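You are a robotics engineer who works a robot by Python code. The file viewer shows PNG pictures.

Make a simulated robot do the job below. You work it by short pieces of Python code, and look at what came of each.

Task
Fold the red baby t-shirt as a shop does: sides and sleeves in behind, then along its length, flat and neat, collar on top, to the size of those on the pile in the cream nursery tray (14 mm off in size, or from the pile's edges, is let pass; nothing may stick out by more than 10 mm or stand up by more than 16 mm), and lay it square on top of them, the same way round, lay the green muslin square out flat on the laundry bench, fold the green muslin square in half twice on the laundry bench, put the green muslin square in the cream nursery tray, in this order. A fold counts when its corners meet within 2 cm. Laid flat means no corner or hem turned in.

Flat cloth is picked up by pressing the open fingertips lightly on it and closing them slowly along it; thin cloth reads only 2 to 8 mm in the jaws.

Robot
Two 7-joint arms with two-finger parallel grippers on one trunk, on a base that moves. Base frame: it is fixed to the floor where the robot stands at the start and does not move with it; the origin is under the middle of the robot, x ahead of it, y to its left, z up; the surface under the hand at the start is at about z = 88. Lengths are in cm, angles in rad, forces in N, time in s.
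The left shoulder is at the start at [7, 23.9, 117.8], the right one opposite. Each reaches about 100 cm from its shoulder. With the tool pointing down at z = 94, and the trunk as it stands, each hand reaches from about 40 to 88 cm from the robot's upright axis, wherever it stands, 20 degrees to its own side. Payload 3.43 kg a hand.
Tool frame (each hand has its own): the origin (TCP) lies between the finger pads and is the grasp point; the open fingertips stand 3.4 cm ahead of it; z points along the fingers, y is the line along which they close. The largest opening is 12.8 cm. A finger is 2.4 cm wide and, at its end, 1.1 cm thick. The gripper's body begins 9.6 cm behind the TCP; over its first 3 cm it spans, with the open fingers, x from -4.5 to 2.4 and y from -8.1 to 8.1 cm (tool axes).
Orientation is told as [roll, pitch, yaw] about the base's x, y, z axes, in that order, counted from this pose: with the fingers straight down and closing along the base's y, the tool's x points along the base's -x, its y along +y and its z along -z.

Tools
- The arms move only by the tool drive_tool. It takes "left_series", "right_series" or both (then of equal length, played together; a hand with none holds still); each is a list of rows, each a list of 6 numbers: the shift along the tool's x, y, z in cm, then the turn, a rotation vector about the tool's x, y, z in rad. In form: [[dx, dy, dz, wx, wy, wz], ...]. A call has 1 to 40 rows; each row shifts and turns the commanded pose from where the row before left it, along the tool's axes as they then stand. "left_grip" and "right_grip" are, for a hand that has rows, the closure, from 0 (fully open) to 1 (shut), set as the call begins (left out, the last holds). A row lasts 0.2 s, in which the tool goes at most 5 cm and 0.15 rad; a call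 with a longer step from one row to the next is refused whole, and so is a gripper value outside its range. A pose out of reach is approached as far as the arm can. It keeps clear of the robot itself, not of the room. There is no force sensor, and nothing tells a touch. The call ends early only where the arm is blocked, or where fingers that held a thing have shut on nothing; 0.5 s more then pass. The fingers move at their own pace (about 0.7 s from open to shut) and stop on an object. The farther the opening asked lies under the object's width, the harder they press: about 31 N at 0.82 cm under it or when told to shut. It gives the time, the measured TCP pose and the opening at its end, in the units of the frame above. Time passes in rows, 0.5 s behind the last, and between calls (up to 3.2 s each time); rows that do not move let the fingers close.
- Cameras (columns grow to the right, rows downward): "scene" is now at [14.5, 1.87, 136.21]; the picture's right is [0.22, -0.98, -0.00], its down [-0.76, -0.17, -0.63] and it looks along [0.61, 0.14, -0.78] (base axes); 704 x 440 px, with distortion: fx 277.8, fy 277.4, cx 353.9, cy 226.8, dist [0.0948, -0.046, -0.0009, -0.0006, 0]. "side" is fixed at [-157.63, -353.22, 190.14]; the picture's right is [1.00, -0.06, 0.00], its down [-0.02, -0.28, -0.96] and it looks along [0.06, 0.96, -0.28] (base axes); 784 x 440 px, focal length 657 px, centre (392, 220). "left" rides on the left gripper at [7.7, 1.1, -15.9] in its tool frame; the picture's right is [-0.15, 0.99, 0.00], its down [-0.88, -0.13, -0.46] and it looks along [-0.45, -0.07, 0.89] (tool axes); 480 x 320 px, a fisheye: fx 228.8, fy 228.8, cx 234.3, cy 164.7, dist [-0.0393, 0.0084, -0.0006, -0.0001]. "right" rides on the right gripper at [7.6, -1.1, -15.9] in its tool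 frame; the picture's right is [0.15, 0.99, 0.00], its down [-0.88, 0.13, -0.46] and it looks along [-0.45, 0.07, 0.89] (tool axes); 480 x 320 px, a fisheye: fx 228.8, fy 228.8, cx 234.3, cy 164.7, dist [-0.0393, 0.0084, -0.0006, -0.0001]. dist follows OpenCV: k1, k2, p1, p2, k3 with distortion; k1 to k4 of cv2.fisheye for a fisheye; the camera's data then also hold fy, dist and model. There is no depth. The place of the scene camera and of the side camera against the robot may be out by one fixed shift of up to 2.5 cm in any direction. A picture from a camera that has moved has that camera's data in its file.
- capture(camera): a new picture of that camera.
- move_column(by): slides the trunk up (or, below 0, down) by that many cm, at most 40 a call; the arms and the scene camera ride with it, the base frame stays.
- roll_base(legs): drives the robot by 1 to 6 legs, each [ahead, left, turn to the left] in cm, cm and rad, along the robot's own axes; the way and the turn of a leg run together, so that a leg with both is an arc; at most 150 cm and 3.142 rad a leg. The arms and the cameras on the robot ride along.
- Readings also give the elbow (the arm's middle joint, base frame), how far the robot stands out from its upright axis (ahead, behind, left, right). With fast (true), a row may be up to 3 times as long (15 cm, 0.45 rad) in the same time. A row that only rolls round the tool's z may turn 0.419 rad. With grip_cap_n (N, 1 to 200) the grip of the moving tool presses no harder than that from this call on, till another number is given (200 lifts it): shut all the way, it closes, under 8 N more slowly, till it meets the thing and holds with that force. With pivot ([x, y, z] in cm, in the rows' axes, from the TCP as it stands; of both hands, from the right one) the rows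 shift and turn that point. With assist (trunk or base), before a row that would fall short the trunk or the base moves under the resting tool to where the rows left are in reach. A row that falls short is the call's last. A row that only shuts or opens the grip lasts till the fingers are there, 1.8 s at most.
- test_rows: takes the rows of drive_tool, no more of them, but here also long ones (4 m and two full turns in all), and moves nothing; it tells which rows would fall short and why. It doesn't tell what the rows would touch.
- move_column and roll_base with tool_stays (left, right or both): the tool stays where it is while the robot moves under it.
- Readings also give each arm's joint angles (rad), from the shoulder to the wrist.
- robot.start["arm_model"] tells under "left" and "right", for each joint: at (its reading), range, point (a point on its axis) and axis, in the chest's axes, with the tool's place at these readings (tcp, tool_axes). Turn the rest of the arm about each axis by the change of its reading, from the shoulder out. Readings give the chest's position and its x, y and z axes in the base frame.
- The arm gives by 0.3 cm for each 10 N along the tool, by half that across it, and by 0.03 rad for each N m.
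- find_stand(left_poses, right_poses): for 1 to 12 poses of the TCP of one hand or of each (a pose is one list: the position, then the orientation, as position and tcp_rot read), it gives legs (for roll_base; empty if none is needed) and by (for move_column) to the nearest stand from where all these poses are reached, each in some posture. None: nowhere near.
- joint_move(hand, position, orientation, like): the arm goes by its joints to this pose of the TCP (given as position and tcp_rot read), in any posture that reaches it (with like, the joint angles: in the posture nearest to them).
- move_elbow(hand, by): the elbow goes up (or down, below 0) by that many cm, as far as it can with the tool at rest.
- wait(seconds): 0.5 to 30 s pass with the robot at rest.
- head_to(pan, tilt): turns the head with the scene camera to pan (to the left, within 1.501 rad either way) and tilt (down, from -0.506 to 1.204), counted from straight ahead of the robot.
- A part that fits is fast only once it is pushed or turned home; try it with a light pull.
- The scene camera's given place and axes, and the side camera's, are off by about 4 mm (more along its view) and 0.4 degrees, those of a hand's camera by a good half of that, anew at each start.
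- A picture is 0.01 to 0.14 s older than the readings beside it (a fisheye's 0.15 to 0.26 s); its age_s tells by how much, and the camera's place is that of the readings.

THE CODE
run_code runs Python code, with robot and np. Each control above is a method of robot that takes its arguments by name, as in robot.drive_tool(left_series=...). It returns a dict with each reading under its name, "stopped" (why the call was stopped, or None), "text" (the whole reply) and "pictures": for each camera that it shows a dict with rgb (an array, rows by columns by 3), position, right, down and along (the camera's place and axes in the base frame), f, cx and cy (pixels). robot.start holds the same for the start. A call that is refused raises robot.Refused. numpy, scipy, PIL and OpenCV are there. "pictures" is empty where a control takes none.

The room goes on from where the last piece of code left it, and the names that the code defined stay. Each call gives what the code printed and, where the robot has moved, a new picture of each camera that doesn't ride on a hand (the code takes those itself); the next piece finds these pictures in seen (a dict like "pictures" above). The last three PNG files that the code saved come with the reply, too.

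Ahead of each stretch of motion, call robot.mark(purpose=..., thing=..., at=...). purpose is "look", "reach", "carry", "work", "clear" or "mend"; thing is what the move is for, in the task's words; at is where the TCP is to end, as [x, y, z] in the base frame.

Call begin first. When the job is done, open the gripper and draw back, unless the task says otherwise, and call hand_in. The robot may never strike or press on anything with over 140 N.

Request:
begin()

```text
The code runs in /workdir/runs/start0.
time: 0.0
left_position: [52.09, 4.51, 120.35]
left_tcp_rot: [-0.002, 0.002, 0.002]
left_gripper_width: 12.79
left_joint angles: [2.096, 0.379, -1.56, 1.721, -1.056, 1.691, -1.763]
left_elbow: [42.5, 36.8, 138.4]
right_position: [46.59, -38.23, 114.9]
right_tcp_rot: [0.0, 0.002, 0.002]
right_gripper_width: 12.79
right_joint angles: [-0.274, 2.29, 0.407, 2.028, 2.218, -1.321, 0.623]
right_elbow: [17.8, -55.3, 145.1]
trunk travel left (down, up): [-65.8, 28.2]
robot x, y, heading: [0.64, 0.3, -0.0]
stands out: [57.0, 30.0, 43.0, 64.0]
chest position: [0.42, -0.13, 117.78]
chest axes: [[1.0, 0.0, -0.0035], [0.0, 1.0, 0.0011], [0.0035, -0.0011, 1.0]]
head pan, tilt: [0.22, 0.89]
at 0 s; pictures: scene, side
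```

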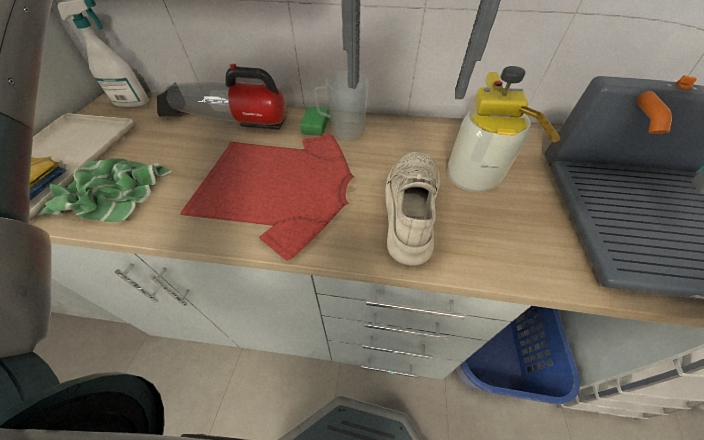

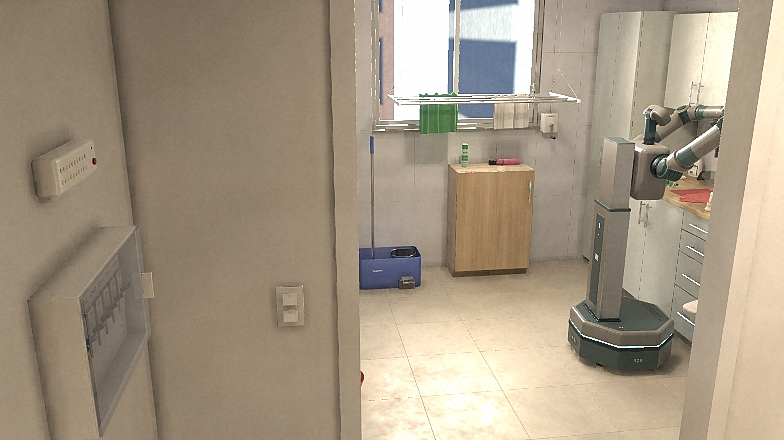

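```python
import cv2, json
from PIL import Image
print(robot.start.keys())
for k,v in robot.start.items():
    if k not in('pictures','text'): print(k,v)
for k,p in robot.start['pictures'].items():
    print(k,{a:b for a,b in p.items() if a!='rgb'})
p=robot.start['pictures']['scene']
Image.fromarray(p['rgb']).resize((1408,880),Image.LANCZOS).save('s.png')
l=robot.capture(camera='left'); r=robot.capture(camera='right')
print(l.keys())
L=l['pictures']['left'];R=r['pictures']['right']
print({a:b for a,b in L.items() if a!='rgb'})
Image.fromarray(np.hstack([L['rgb'],R['rgb']])).resize((1920,640),Image.LANCZOS).save('h.png')
```

```text
dict_keys(['stopped', 'text', 'time', 'left_position', 'left_tcp_rot', 'left_gripper_width', 'left_joint angles', 'left_elbow', 'right_position', 'right_tcp_rot', 'right_gripper_width', 'right_joint angles', 'right_elbow', 'trunk travel left (down, up)', 'robot x, y, heading', 'stands out', 'chest position', 'chest axes', 'head pan, tilt', 'pictures', 'arm_model'])
stopped None
time 0.0
left_position [52.09, 4.51, 120.35]
left_tcp_rot [-0.002, 0.002, 0.002]
left_gripper_width 12.79
left_joint angles [2.096, 0.379, -1.56, 1.721, -1.056, 1.691, -1.763]
left_elbow [42.5, 36.8, 138.4]
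right_position [46.59, -38.23, 114.9]
right_tcp_rot [0.0, 0.002, 0.002]
right_gripper_width 12.79
right_joint angles [-0.274, 2.29, 0.407, 2.028, 2.218, -1.321, 0.623]
right_elbow [17.8, -55.3, 145.1]
trunk travel left (down, up) [-65.8, 28.2]
robot x, y, heading [0.64, 0.3, -0.0]
stands out [57.0, 30.0, 43.0, 64.0]
chest position [0.42, -0.13, 117.78]
chest axes [[1.0, 0.0, -0.0035], [0.0, 1.0, 0.0011], [0.0035, -0.0011, 1.0]]
head pan, tilt [0.22, 0.89]
arm_model {'left': {'at': [2.09649, 0.37874, -1.5598, 1.72124, -1.05627, 1.69105, -1.76226], 'range': [[-1.15192, 2.96706], [-0.40143, 2.56563], [-2.56563, 2.56563], [0.03491, 2.51327], [-2.86234, 2.86234], [-2.00713, 2.00713], [-3.00197, 3.00197]], 'point': [[6.59, 16.46, 0.04], [6.59, 24.08, 0.03], [16.9, 28.84, 6.05], [41.98, 36.91, 20.75], [46.76, 27.16, 23.7], [51.11, 4.87, 26.55], [51.14, 4.85, 21.05]], 'axis': [[0.0, -1.0, 0.0011], [-0.5048, 0.001, 0.8632], [-0.8021, -0.3703, -0.4686], [0.5082, -0.0111, -0.8611], [-0.1899, 0.9739, -0.1247], [0.9814, 0.192, 0.0052], [-0.006, 0.0036, 1.0]], 'slides': [False, False, False, False, False, False, False], 'tcp': [51.25, 4.78, 2.95], 'tool_axes': [[-1.0, -0.0017, -0.006], [-0.0017, 1.0, -0.0036], [0.006, -0.0036, -1.0]]}, 'right': {'at': [-0.27367, 2.2897, 0.40684, 2.02877, 2.21849, -1.32174, 0.62343], 'range': [[-1.15192, 2.96706], [-0.40143, 2.56563], [-2.56563, 2.56563], [0.03491, 2.51327], [-2.86234, 2.86234], [-2.00713, 2.00713], [-3.00197, 3.00197]], 'point': [[6.59, -16.2, 0.08], [6.59, -23.81, 0.09], [8.85, -33.47, 8.25], [17.27, -55.17, 27.45], [27.66, -50.89, 26.74], [45.68, -37.93, 21.17], [45.71, -37.94, 15.67]], 'axis': [[0.0, -1.0, 0.0011], [-0.9637, 0.0003, 0.2669], [0.1758, -0.7518, 0.6356], [-0.1969, 0.6057, 0.7709], [0.7874, 0.5662, -0.2438], [0.5847, -0.8113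, 0.0041], [0.0047, -0.0017, -1.0]], 'slides': [False, False, False, False, False, False, False], 'tcp': [45.79, -37.97, -2.43], 'tool_axes': [[-1.0, -0.001, -0.0047], [-0.001, 1.0, -0.0017], [0.0047, -0.0017, -1.0]]}}
scene {'position': array([ 14.5 ,   1.87, 136.21]), 'right': array([ 0.2186, -0.9758, -0.0019]), 'down': array([-0.7606, -0.1692, -0.6268]), 'along': array([ 0.6113,  0.1384, -0.7792]), 'f': 277.8, 'cx': 353.9, 'cy': 226.8, 'fy': 277.4, 'dist': array([ 0.0948, -0.046 , -0.0009, -0.0006,  0.    ]), 'model': 'radial', 'age_s': 0.035}
right {'position': array([ 39.01, -39.41, 130.89]), 'right': array([-0.1476,  0.9891,  0.0015]), 'down': array([0.8814, 0.1308, 0.4539]), 'along': array([ 0.4487,  0.0683, -0.891 ]), 'f': 228.8, 'cx': 234.3, 'cy': 164.7, 'fy': 228.8, 'dist': array([-0.0393,  0.0084, -0.0006, -0.0001]), 'model': 'fisheye', 'age_s': 0.17}
left {'position': array([ 44.41,   5.62, 136.25]), 'right': array([ 1.449e-01,  9.895e-01, -9.000e-04]), 'down': array([ 0.8812, -0.1286,  0.455 ]), 'along': array([ 0.4501, -0.0667, -0.8904]), 'f': 228.8, 'cx': 234.3, 'cy': 164.7, 'fy': 228.8, 'dist': array([-0.0393,  0.0084, -0.0006, -0.0001]), 'model': 'fisheye', 'age_s': 0.203}
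side {'position': array([-157.63, -353.22,  190.14]), 'right': array([ 0.9982, -0.0605,  0.    ]), 'down': array([-0.017 , -0.281 , -0.9596]), 'along': array([ 0.058 ,  0.9578, -0.2815]), 'f': 657.4, 'cx': 392.0, 'cy': 220.0, 'age_s': 0.028}
dict_keys(['stopped', 'text', 'taken', 'pictures'])
{'position': array([ 44.41,   5.62, 136.25]), 'right': array([ 1.449e-01,  9.895e-01, -9.000e-04]), 'down': array([ 0.8812, -0.1286,  0.455 ]), 'along': array([ 0.4501, -0.0667, -0.8904]), 'f': 228.8, 'cx': 234.3, 'cy': 164.7, 'fy': 228.8, 'dist': array([-0.0393,  0.0084, -0.0006, -0.0001]), 'model': 'fisheye', 'age_s': 0.203}
at 0 s; pictures: s.png, h.png
```

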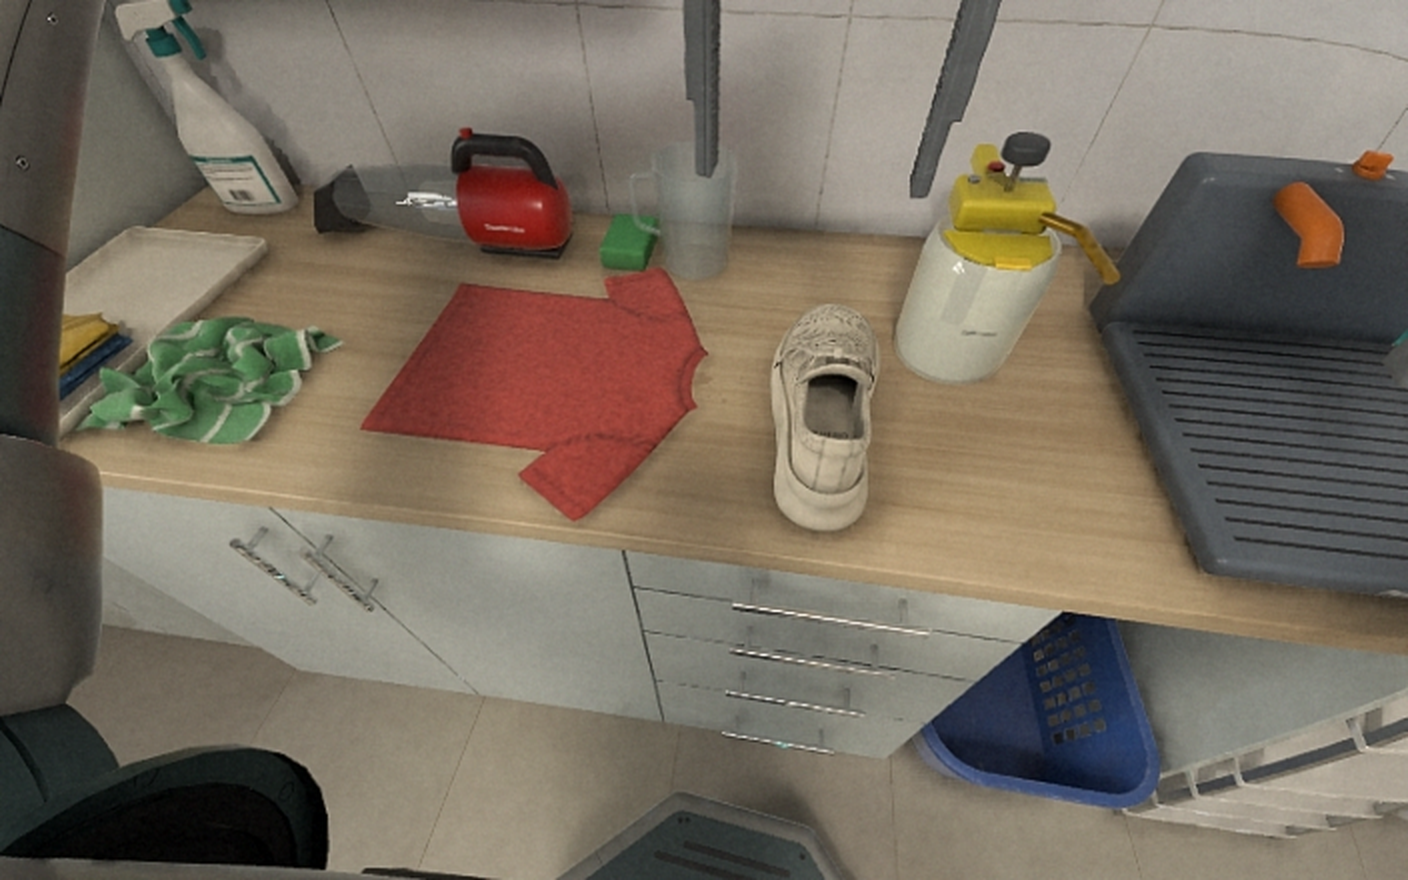

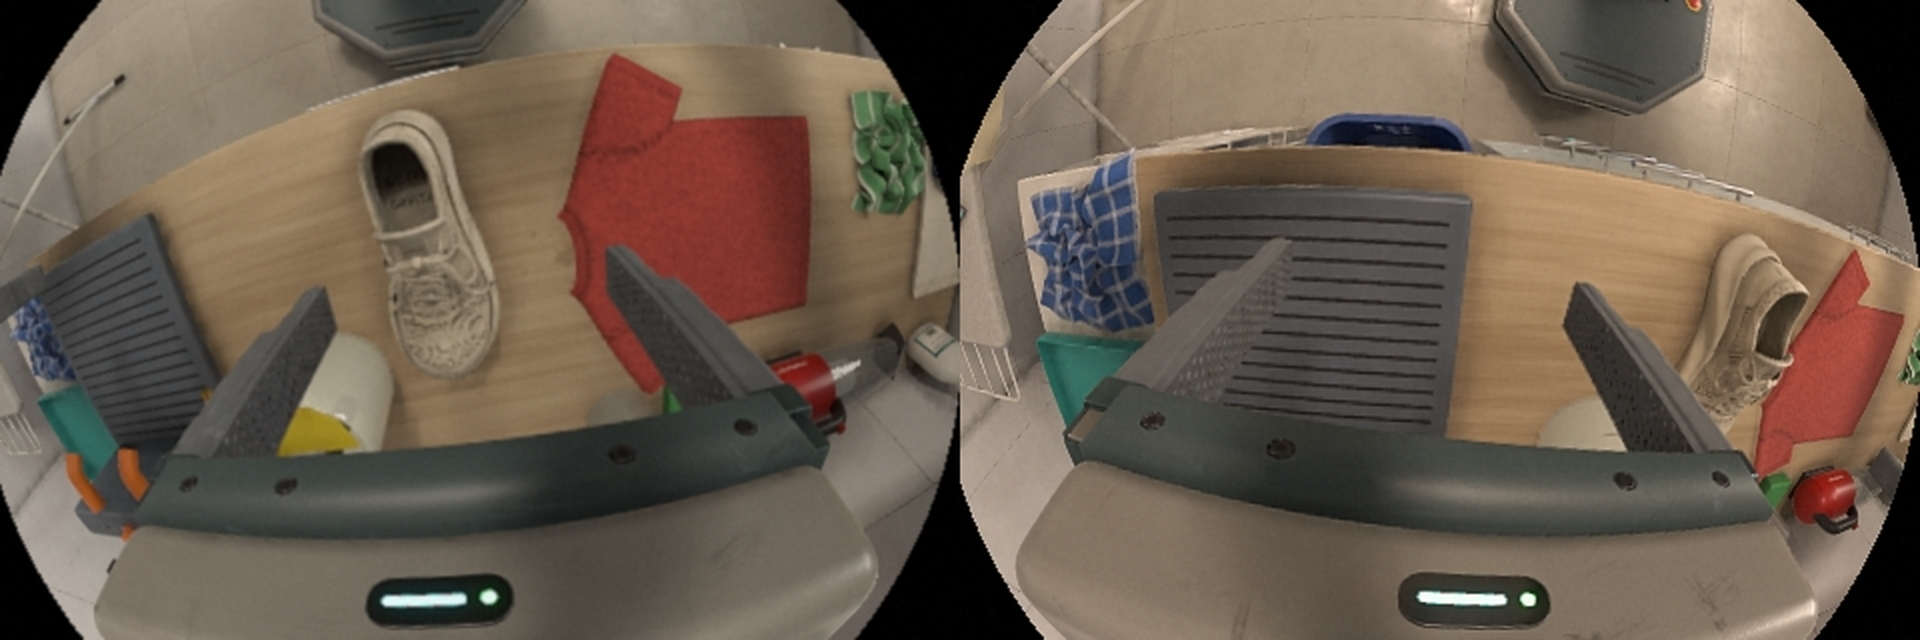

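```python
from scipy.spatial.transform import Rotation as Rot
def proj(p,P):
    P=np.asarray(P,float); sh=P.shape[:-1]; D=P.reshape(-1,3)-p['position']
    x=D@p['right'];y=D@p['down'];z=D@p['along']
    fy=p.get('fy',p['f'])
    if p.get('model')=='fisheye':
        r=np.hypot(x,y)+1e-12; th=np.arctan2(r,z); k=p['dist']
        td=th*(1+k[0]*th**2+k[1]*th**4+k[2]*th**6+k[3]*th**8)
        u=td*x/r;v=td*y/r
    else:
        zz=np.maximum(z,1e-3);a=x/zz;b=y/zz
        if 'dist' in p:
            k1,k2,p1,p2,k3=p['dist'];r2=a*a+b*b
            s=1+k1*r2+k2*r2**2+k3*r2**3
            u=a*s+2*p1*a*b+p2*(r2+2*a*a);v=b*s+p1*(r2+2*b*b)+2*p2*a*b
            bad=(r2>2.6)|(z<=0);u[bad]=1e3;v[bad]=1e3
        else: u,v=a,b
    return np.stack([p['f']*u+p['cx'],fy*v+p['cy']],-1).reshape(sh+(2,))
def ray(p,uv):
    uv=np.asarray(uv,float).reshape(-1,1,2)
    K=np.array([[p['f'],0,p['cx']],[0,p.get('fy',p['f']),p['cy']],[0,0,1]])
    if p.get('model')=='fisheye':
        n=cv2.fisheye.undistortPoints(uv,K,np.array(p['dist'],float)).reshape(-1,2)
    else:
        n=cv2.undistortPointsIter(uv,K,np.array(p.get('dist',np.zeros(5)),float),None,None,(3,100,1e-9)).reshape(-1,2)
    d=n[:,:1]*p['right']+n[:,1:]*p['down']+p['along']
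    return d/np.linalg.norm(d,axis=1,keepdims=True)
def bp(p,uv,z):
    d=ray(p,uv);t=(z-p['position'][2])/d[:,2]
    return np.round(p['position']+d*t[:,None],2)
def tri(obs):
    A=np.zeros((3,3));b=np.zeros(3)
    for p,uv in obs:
        d=ray(p,uv)[0];M=np.eye(3)-np.outer(d,d);A+=M;b+=M@p['position']
    X=np.linalg.solve(A,b)
    return np.round(X,2),[np.round(proj(p,X)-uv,1) for p,uv in obs]
def ortho(p,x0,x1,y0,y1,z,s=12,grid=5,raw=False):
    # picture: up=+x, left=+y
    H=int((x1-x0)*s);W=int((y1-y0)*s)
    xs=x1-(np.arange(H)+.5)/s;ys=y1-(np.arange(W)+.5)/s
    X,Y=np.meshgrid(xs,ys,indexing='ij')
    uv=proj(p,np.stack([X,Y,np.full_like(X,z)],-1)).astype(np.float32)
    im=cv2.remap(np.ascontiguousarray(p['rgb']),uv[...,0],uv[...,1],cv2.INTER_CUBIC)
    if raw: return im
    o=im.copy()
    for x in np.arange(np.ceil(x0/grid)*grid,x1,grid):
        r=int((x1-x)*s);cv2.line(o,(0,r),(W,r),(255,255,255),1)
    for y in np.arange(np.ceil(y0/grid)*grid,y1,grid):
        c=int((y1-y)*s);cv2.line(o,(c,0),(c,H),(255,255,255),1)
    im=cv2.addWeighted(o,.25,im,.75,0)
    for x in np.arange(np.ceil(x0/grid)*grid,x1,grid):
        cv2.putText(im,'%g'%x,(2,int((x1-x)*s)-2),0,.45,(0,0,255),1,cv2.LINE_AA)
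    for y in np.arange(np.ceil(y0/grid)*grid,y1,grid):
        cv2.putText(im,'%g'%y,(int((y1-y)*s)+2,12),0,.45,(0,0,255),1,cv2.LINE_AA)
    return im
def save(im,n,k=1):
    im=Image.fromarray(im)
    if k!=1: im=im.resize((int(im.width*k),int(im.height*k)),Image.LANCZOS)
    im.save(n)
S0=robot.start['pictures']['scene'];L0=L;R0=R
save(ortho(S0,30,105,-25,115,88,10),'o1.png')
save(ortho(L0,30,105,-25,115,88,10),'o2.png')
print(tri([(S0,(181,214)),(L0,(403.5,58.5))]))
print(tri([(S0,(288.5,259.5)),(L0,(306.5,27))]))
print(tri([(S0,(231,142)),(L0,(403,151.5))]))
print(tri([(S0,(348,203)),(L0,(279,107.5))]))
```

```text
(array([45.05, 45.66, 91.53]), [array([0.1, 0.1]), array([0.1, 0. ])])
(array([39.31, 20.35, 91.36]), [array([-1.1, -0.3]), array([-1. ,  0.1])])
(array([68.81, 46.39, 93.  ]), [array([0.2, 0.1]), array([0.2, 0. ])])
(array([55.41, 12.7 , 92.05]), [array([-1.2, -0.2]), array([-1.3,  0.2])])
at 0 s; pictures: o1.png, o2.png
```

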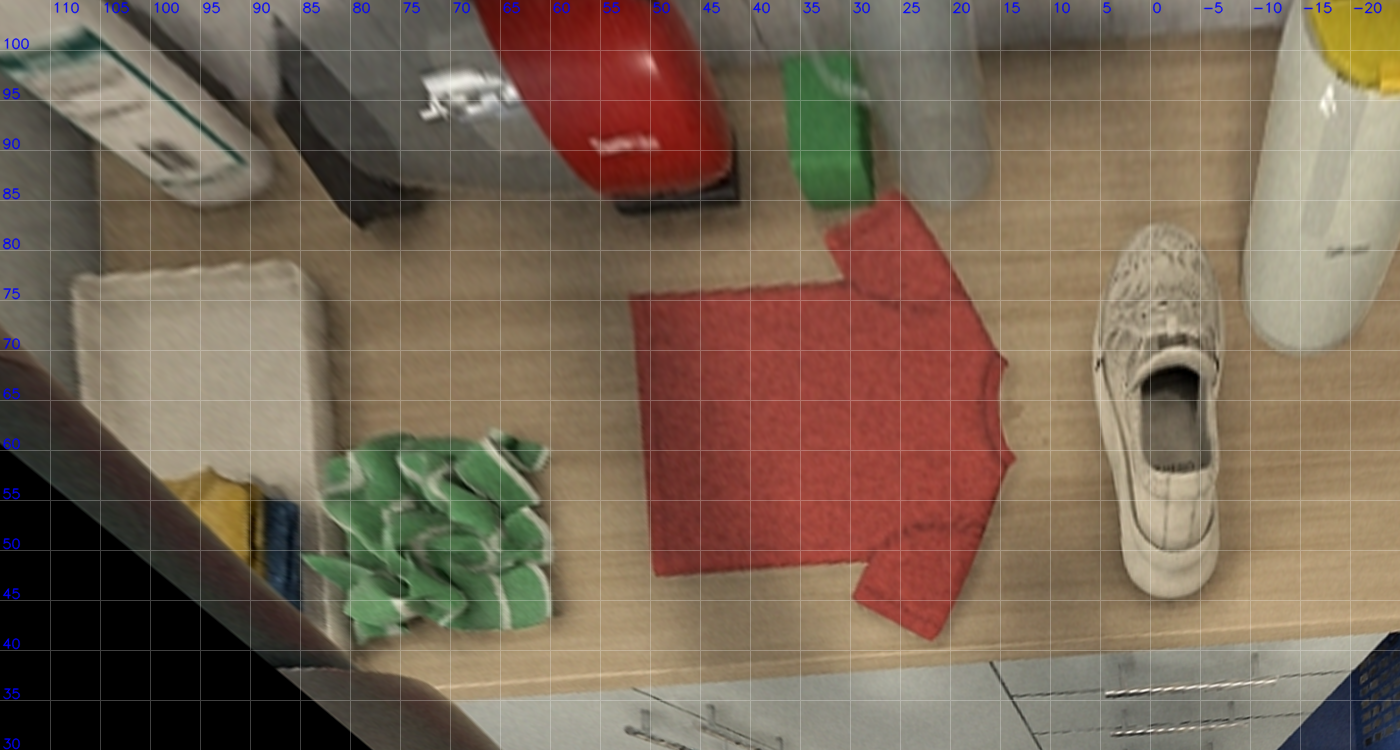

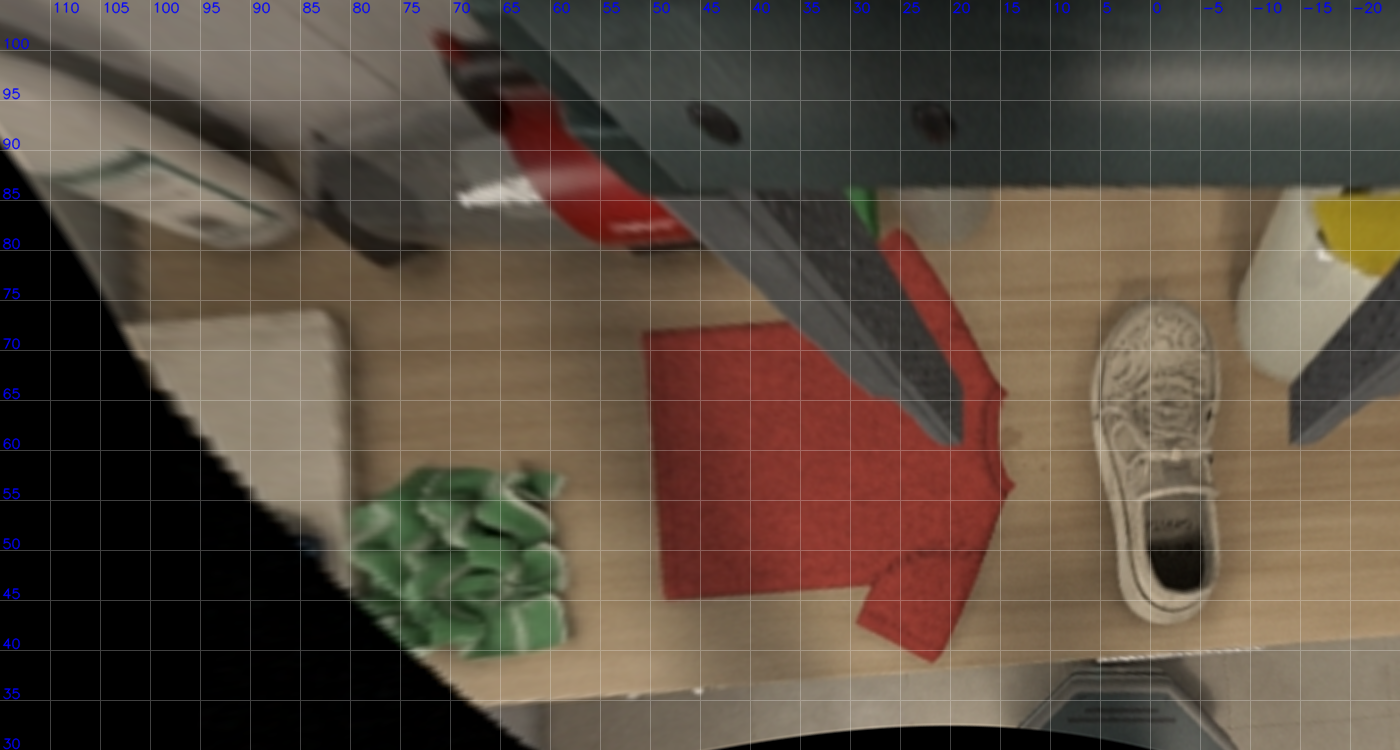

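```python
def crop(p,u0,v0,u1,v1,k=6,step=10):
    im=p['rgb'][v0:v1,u0:u1]
    im=cv2.resize(im,None,fx=k,fy=k,interpolation=cv2.INTER_CUBIC)
    for u in range((u0//step+1)*step,u1,step):
        c=int((u-u0+.5)*k);cv2.line(im,(c,0),(c,6),(0,0,255),1);cv2.putText(im,str(u),(c-12,18),0,.4,(0,0,255),1,cv2.LINE_AA)
    for v in range((v0//step+1)*step,v1,step):
        r=int((v-v0+.5)*k);cv2.line(im,(0,r),(6,r),(0,0,255),1);cv2.putText(im,str(v),(8,r+4),0,.4,(0,0,255),1,cv2.LINE_AA)
    return im
ims=[]
for z in (88,90,92):
    ims.append(np.hstack([ortho(L0,32,82,-10,60,z,7),ortho(R0,32,82,-10,60,z,7),ortho(S0,32,82,-10,60,z,7)]))
save(np.vstack(ims),'o1.png')
```

```text
at 0 s; pictures: o1.png
```

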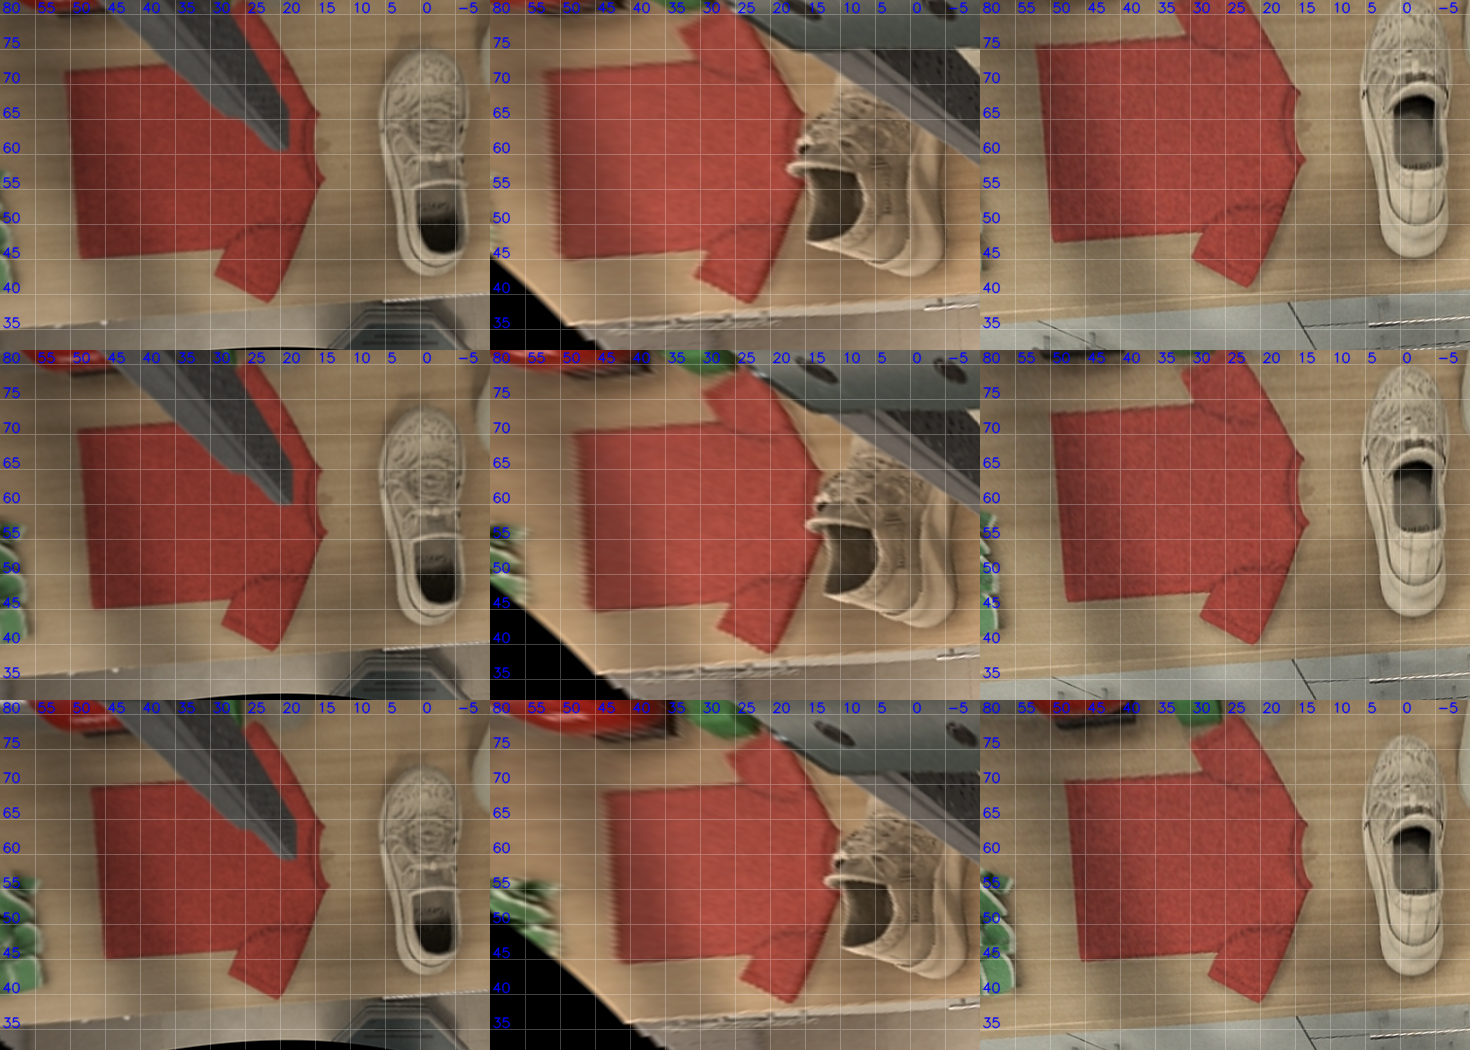

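```python
robot.mark(purpose="reach",thing="red baby t-shirt",at=[47.5,42,120])
r=robot.roll_base(legs=[[-3.5,35,0.063]])
print(r['text'])
def caps():
    global S,L,R
    S=robot.capture(camera='scene')['pictures']['scene']
    L=robot.capture(camera='left')['pictures']['left']
    R=robot.capture(camera='right')['pictures']['right']
    return S,L,R
S1,L1,R1=caps()
save(np.hstack([L['rgb'],R['rgb']]),'h.png',2)
save(S['rgb'],'s.png',2)
```

```text
time: 2.8
left_position: [47.01, 43.39, 120.35]
left_tcp_rot: [-0.002, 0.002, 0.07]
left_gripper_width: 12.79
left_joint angles: [2.096, 0.379, -1.56, 1.721, -1.056, 1.693, -1.763]
left_elbow: [35.2, 74.8, 138.4]
right_position: [44.41, 0.36, 114.94]
right_tcp_rot: [0.0, 0.003, 0.07]
right_gripper_width: 12.79
right_joint angles: [-0.274, 2.29, 0.407, 2.028, 2.22, -1.323, 0.623]
right_elbow: [16.9, -18.8, 145.1]
trunk travel left (down, up): [-65.8, 28.2]
robot x, y, heading: [-4.75, 35.15, 0.068]
stands out: [57.0, 30.0, 43.0, 64.0]
chest position: [-4.24, 35.21, 117.78]
chest axes: [[0.9977, 0.0682, -0.0034], [-0.0682, 0.9977, 0.0003], [0.0034, -0.0001, 1.0]]
head pan, tilt: [0.22, 0.89]
at 3 s; pictures: scene, side, h.png, s.png
```

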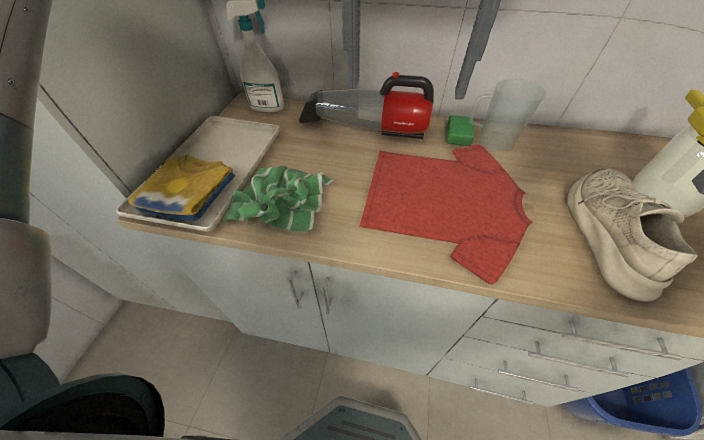

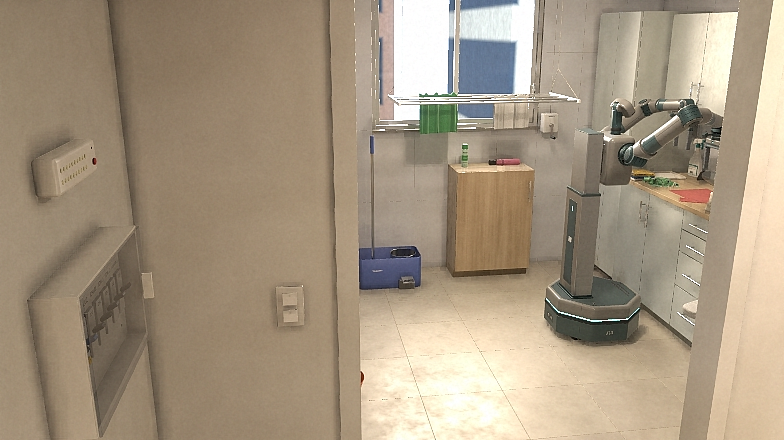

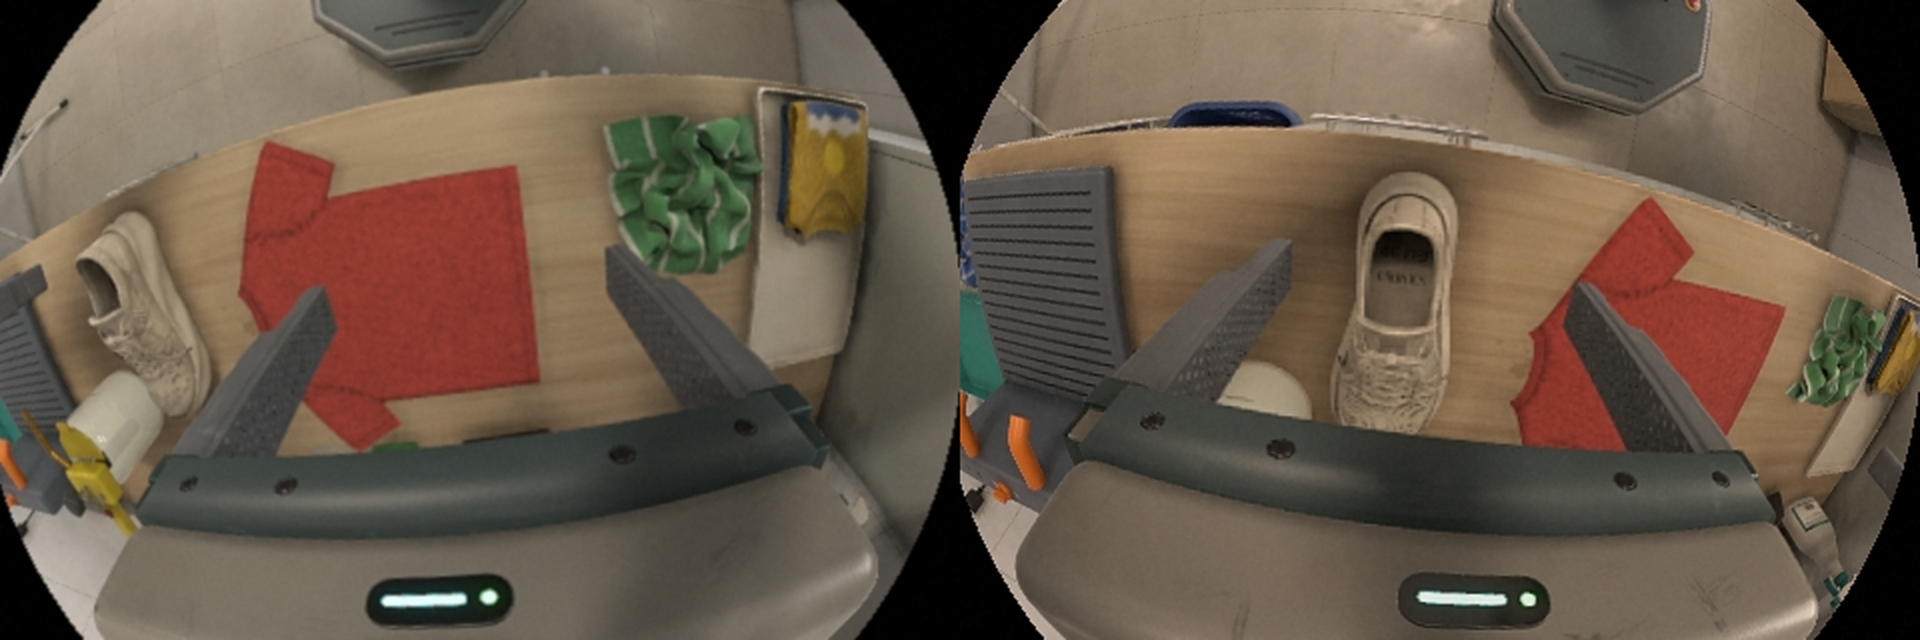

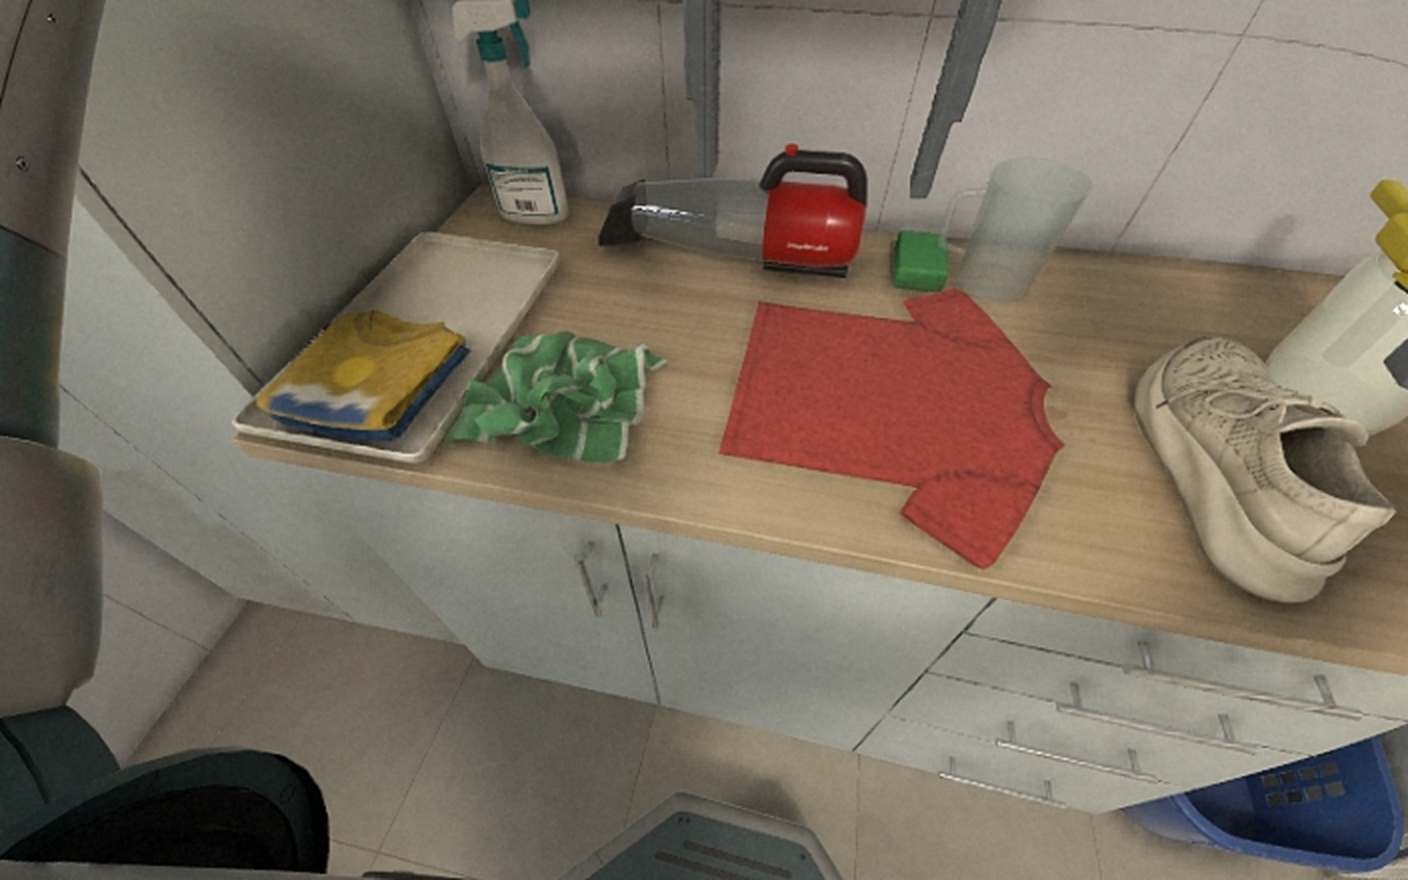

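```python
save(crop(S1,105,105,345,245,6),'a.png')
save(crop(L1,290,30,450,195,6),'b.png')
save(crop(S1,350,135,545,295,6),'c.png')
```

```text
at 3 s; pictures: a.png, b.png, c.png
```

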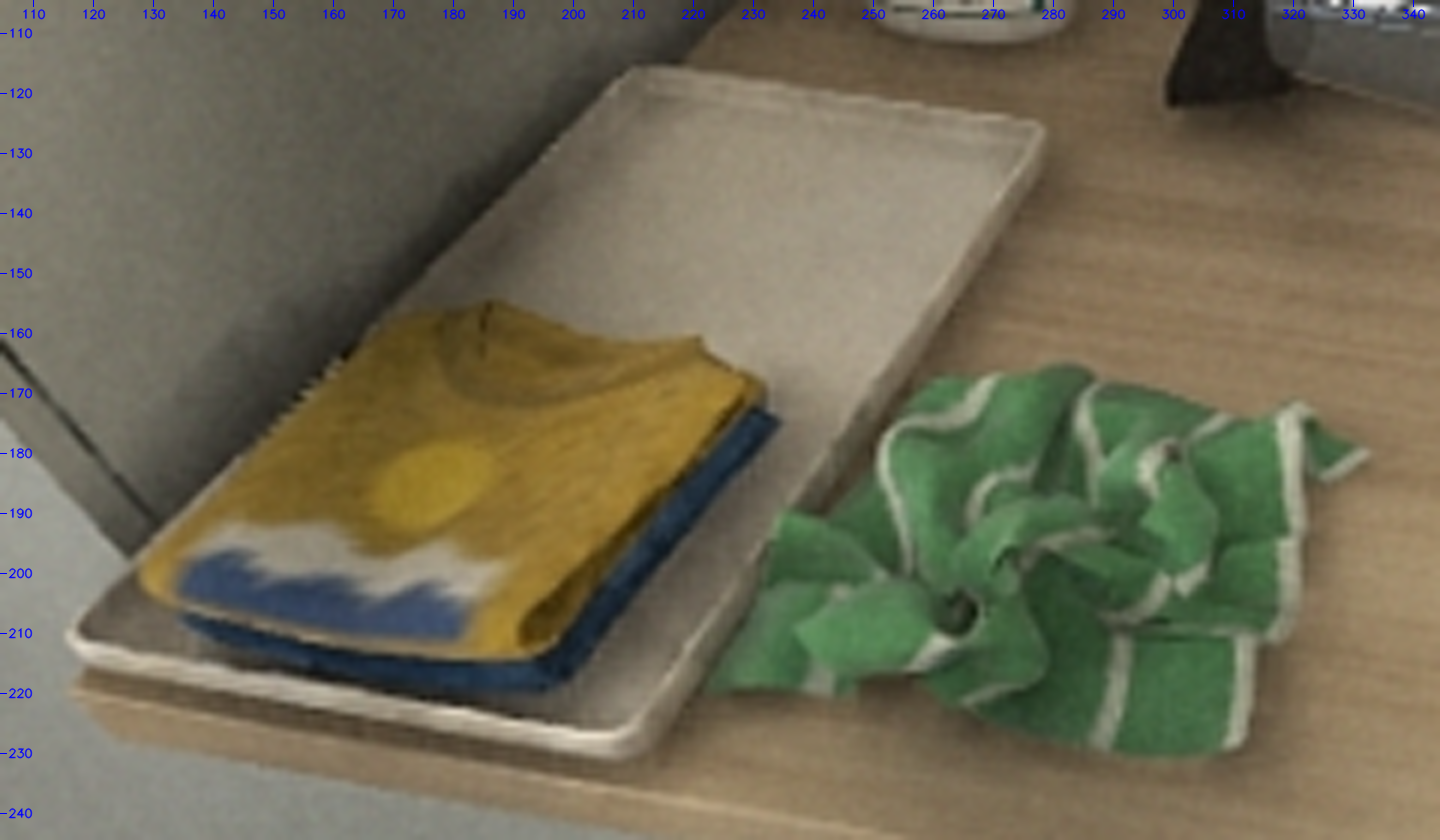

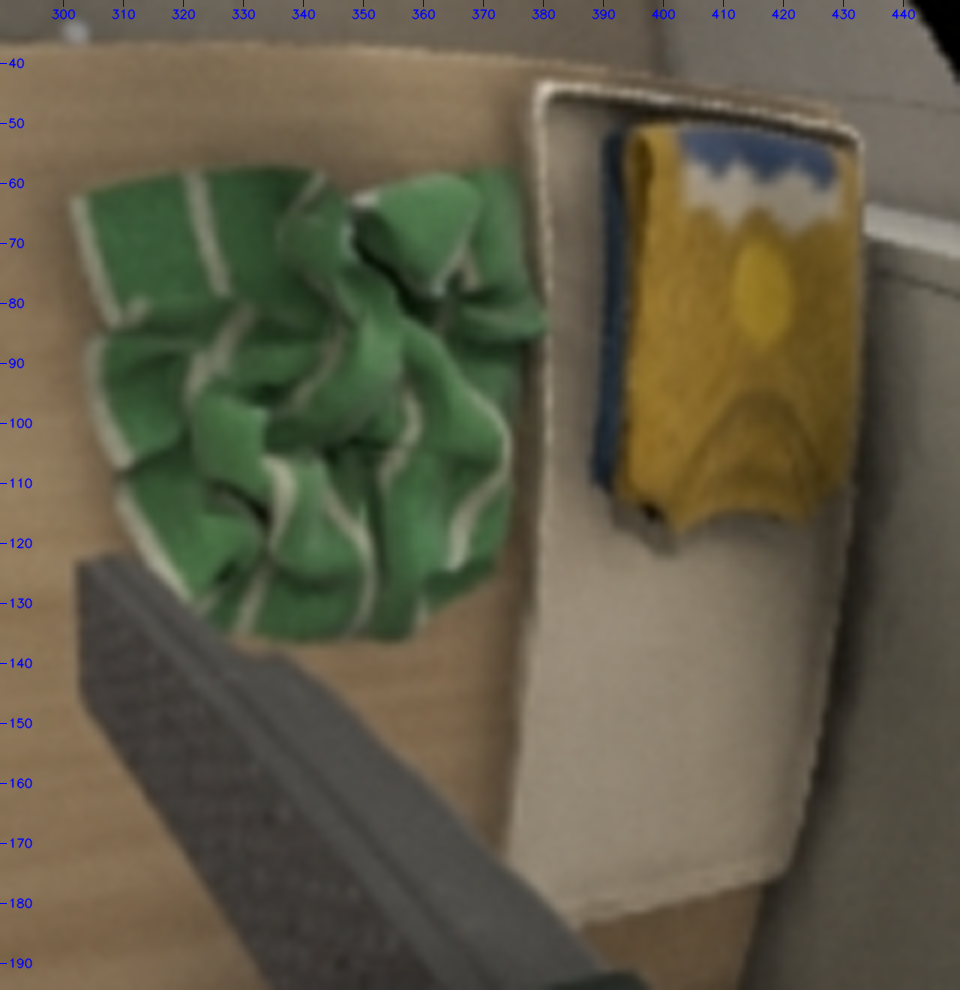

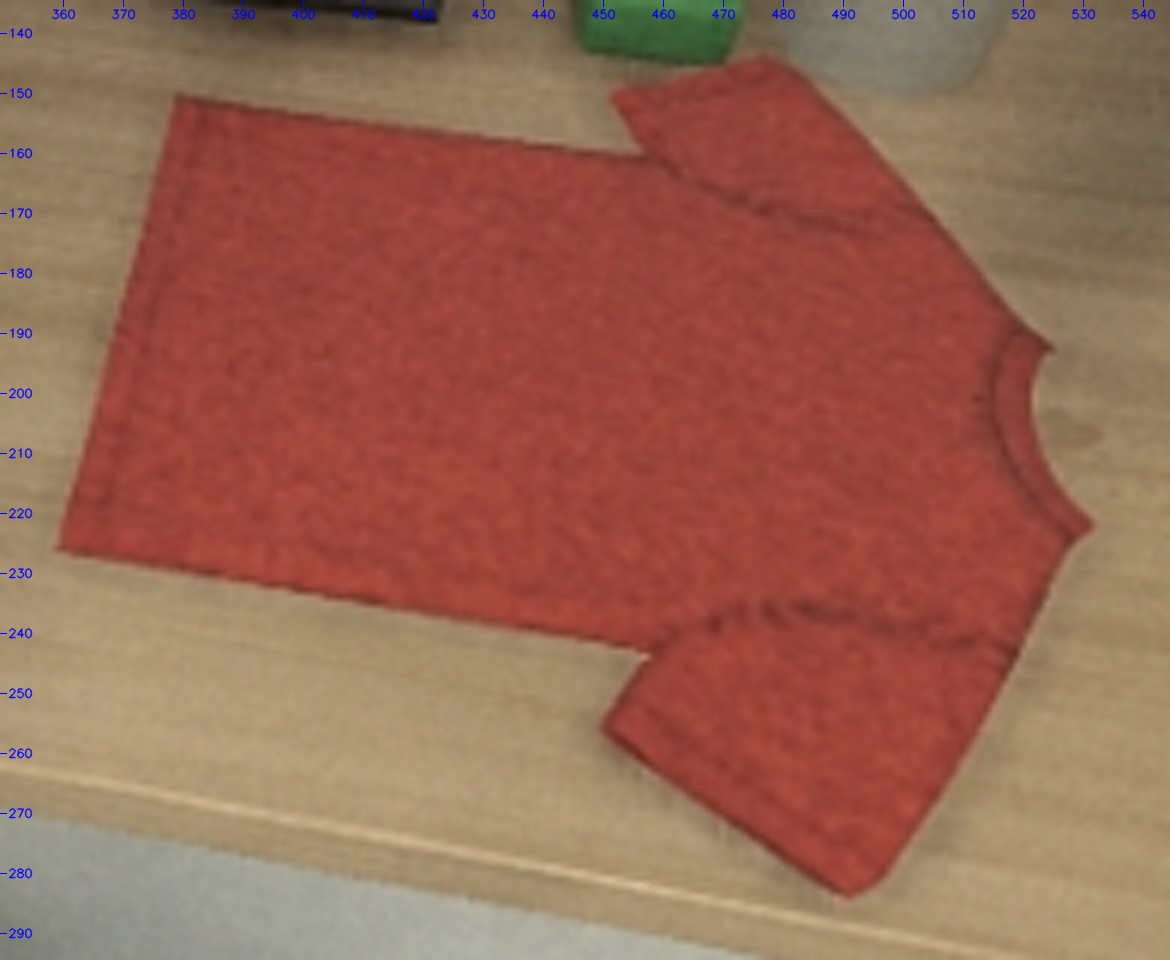

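```python
from scipy.optimize import least_squares
from scipy import ndimage as ndi
def redness(p):
    a=p['rgb'].astype(float);return (a[...,0]-a[...,1])/(a.sum(-1)+10)
def red_contour(p,th=None):
    f=redness(p);k=4
    F=cv2.resize(f.astype(np.float32),None,fx=k,fy=k,interpolation=cv2.INTER_CUBIC)
    m=(F>0.2).astype(np.uint8)
    n,lab,st,_=cv2.connectedComponentsWithStats(m)
    i=1+np.argmax(st[1:,4]); inside=np.median(F[lab==i])
    th=(inside+0.075)/2-0.01 if th is None else th
    m=(F>th).astype(np.uint8); n,lab,st,_=cv2.connectedComponentsWithStats(m);i=1+np.argmax(st[1:,4])
    c=max(cv2.findContours((lab==i).astype(np.uint8),cv2.RETR_EXTERNAL,cv2.CHAIN_APPROX_NONE)[0],key=len)[:,0,:]
    a=p['rgb'].astype(float)
    bad=((f<0.04)|(a.sum(-1)<170)); bad=ndi.binary_dilation(bad,iterations=4)
    uv=(c[::4]+.5)/k-.5
    return uv[~bad[np.round(uv[:,1]).astype(int),np.round(uv[:,0]).astype(int)]]
pics={'S0':S0,'S1':S1,'L0':L0,'L1':L1,'R0':R0,'R1':R1}
cons={k:red_contour(p) for k,p in pics.items()}
def corr(p,q,kind):
    # q: shift (camera axes), rotation (camera axes)
    M=np.array([p['right'],p['down'],p['along']]).T
    o=dict(p);o['position']=p['position']+M@q[:3]
    M2=M@Rot.from_rotvec(q[3:6]).as_matrix()
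    o['right'],o['down'],o['along']=M2.T
    return o
def bpx(p,uv,z):
    d=ray(p,uv);t=(z-p['position'][2])/d[:,2];return p['position']+d*t[:,None]
c1=np.array([(359.3,226),(378.8,150.5),(458,160.5),(451.3,149.8),(477,143.5),(482,146.5),(505,170),(519,187.5),(525,192.5),(521.5,200),(523.5,211),(532,222),(527.5,226),(519,243),(508,264),(496,281),(491,284),(449.5,255.7),(457.5,243.3)])
poly0=bpx(S1,c1,90.5)[:,:2]
def segd(P,poly):
    A=poly;B=np.roll(poly,-1,0);E=B-A
    t=np.clip(((P[:,None]-A)*E).sum(-1)/(E*E).sum(-1),0,1)
    D=P[:,None]-(A+t[...,None]*E);d=np.linalg.norm(D,axis=-1);j=d.argmin(1);ii=np.arange(len(P))
    sg=np.sign(E[j,0]*D[ii,j,1]-E[j,1]*D[ii,j,0]);return d[ii,j]*sg
def res(x):
    z=x[0];q={'S':x[1:7],'L':x[7:13],'R':x[13:19]};off=x[19:22];poly=x[22:].reshape(-1,2);o=[]
    for k,p in pics.items():
        pc=corr(p,q[k[0]],k[0]);P=bpx(pc,cons[k],z);dist=np.linalg.norm(P-pc['position'],axis=1)
        px=dist/p['f']
        o.append((segd(P[:,:2],poly)/px-off['SLR'.index(k[0])])/1.5)
    o+= [q['S'][:3]/1.5,q['S'][3:]/0.006,q['L'][:3]/.2,q['L'][3:]/.004,q['R'][:3]/.2,q['R'][3:]/.004,off/.4,(x[22:]-poly0.ravel())/3]
    return np.concatenate(o)
x=np.r_[89,np.zeros(21),poly0.ravel()]
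sol=least_squares(res,x,loss='soft_l1',f_scale=1.0);x=sol.x
np.set_printoptions(precision=3,suppress=True,linewidth=150)
print(x[:22]);poly=x[22:].reshape(-1,2);print(poly); print(np.std(res(x))*1.5)
Q={'S':x[1:7],'L':x[7:13],'R':x[13:19]}
M=np.array([S1['right'],S1['down'],S1['along']]).T;print(M@Q['S'][:3])
save(np.vstack([ortho(corr(S1,Q['S'],0),28,92,0,108,x[0],10),ortho(corr(L1,Q['L'],0),28,92,0,108,x[0],10)]),'o1.png')
```

```text
[88.308 -0.936  1.215  0.338 -0.007  0.    -0.005  0.067 -0.019 -0.069  0.001  0.003 -0.001 -0.208  0.017  0.048 -0.003 -0.002 -0.003 -0.113 -0.145
  0.161]
[[44.782 48.525]
 [71.554 50.596]
 [73.045 29.989]
 [77.098 32.07 ]
 [81.838 25.472]
 [80.92  23.947]
 [73.755 19.333]
 [66.666 15.597]
 [65.632 14.539]
 [62.887 15.398]
 [58.579 15.186]
 [56.301 13.711]
 [55.157 14.612]
 [49.778 16.503]
 [45.233 18.208]
 [39.596 20.878]
 [38.628 21.876]
 [42.578 29.452]
 [46.351 27.916]]
0.4164424447521766
[-0.971  0.69  -1.024]
at 3 s; pictures: o1.png
```

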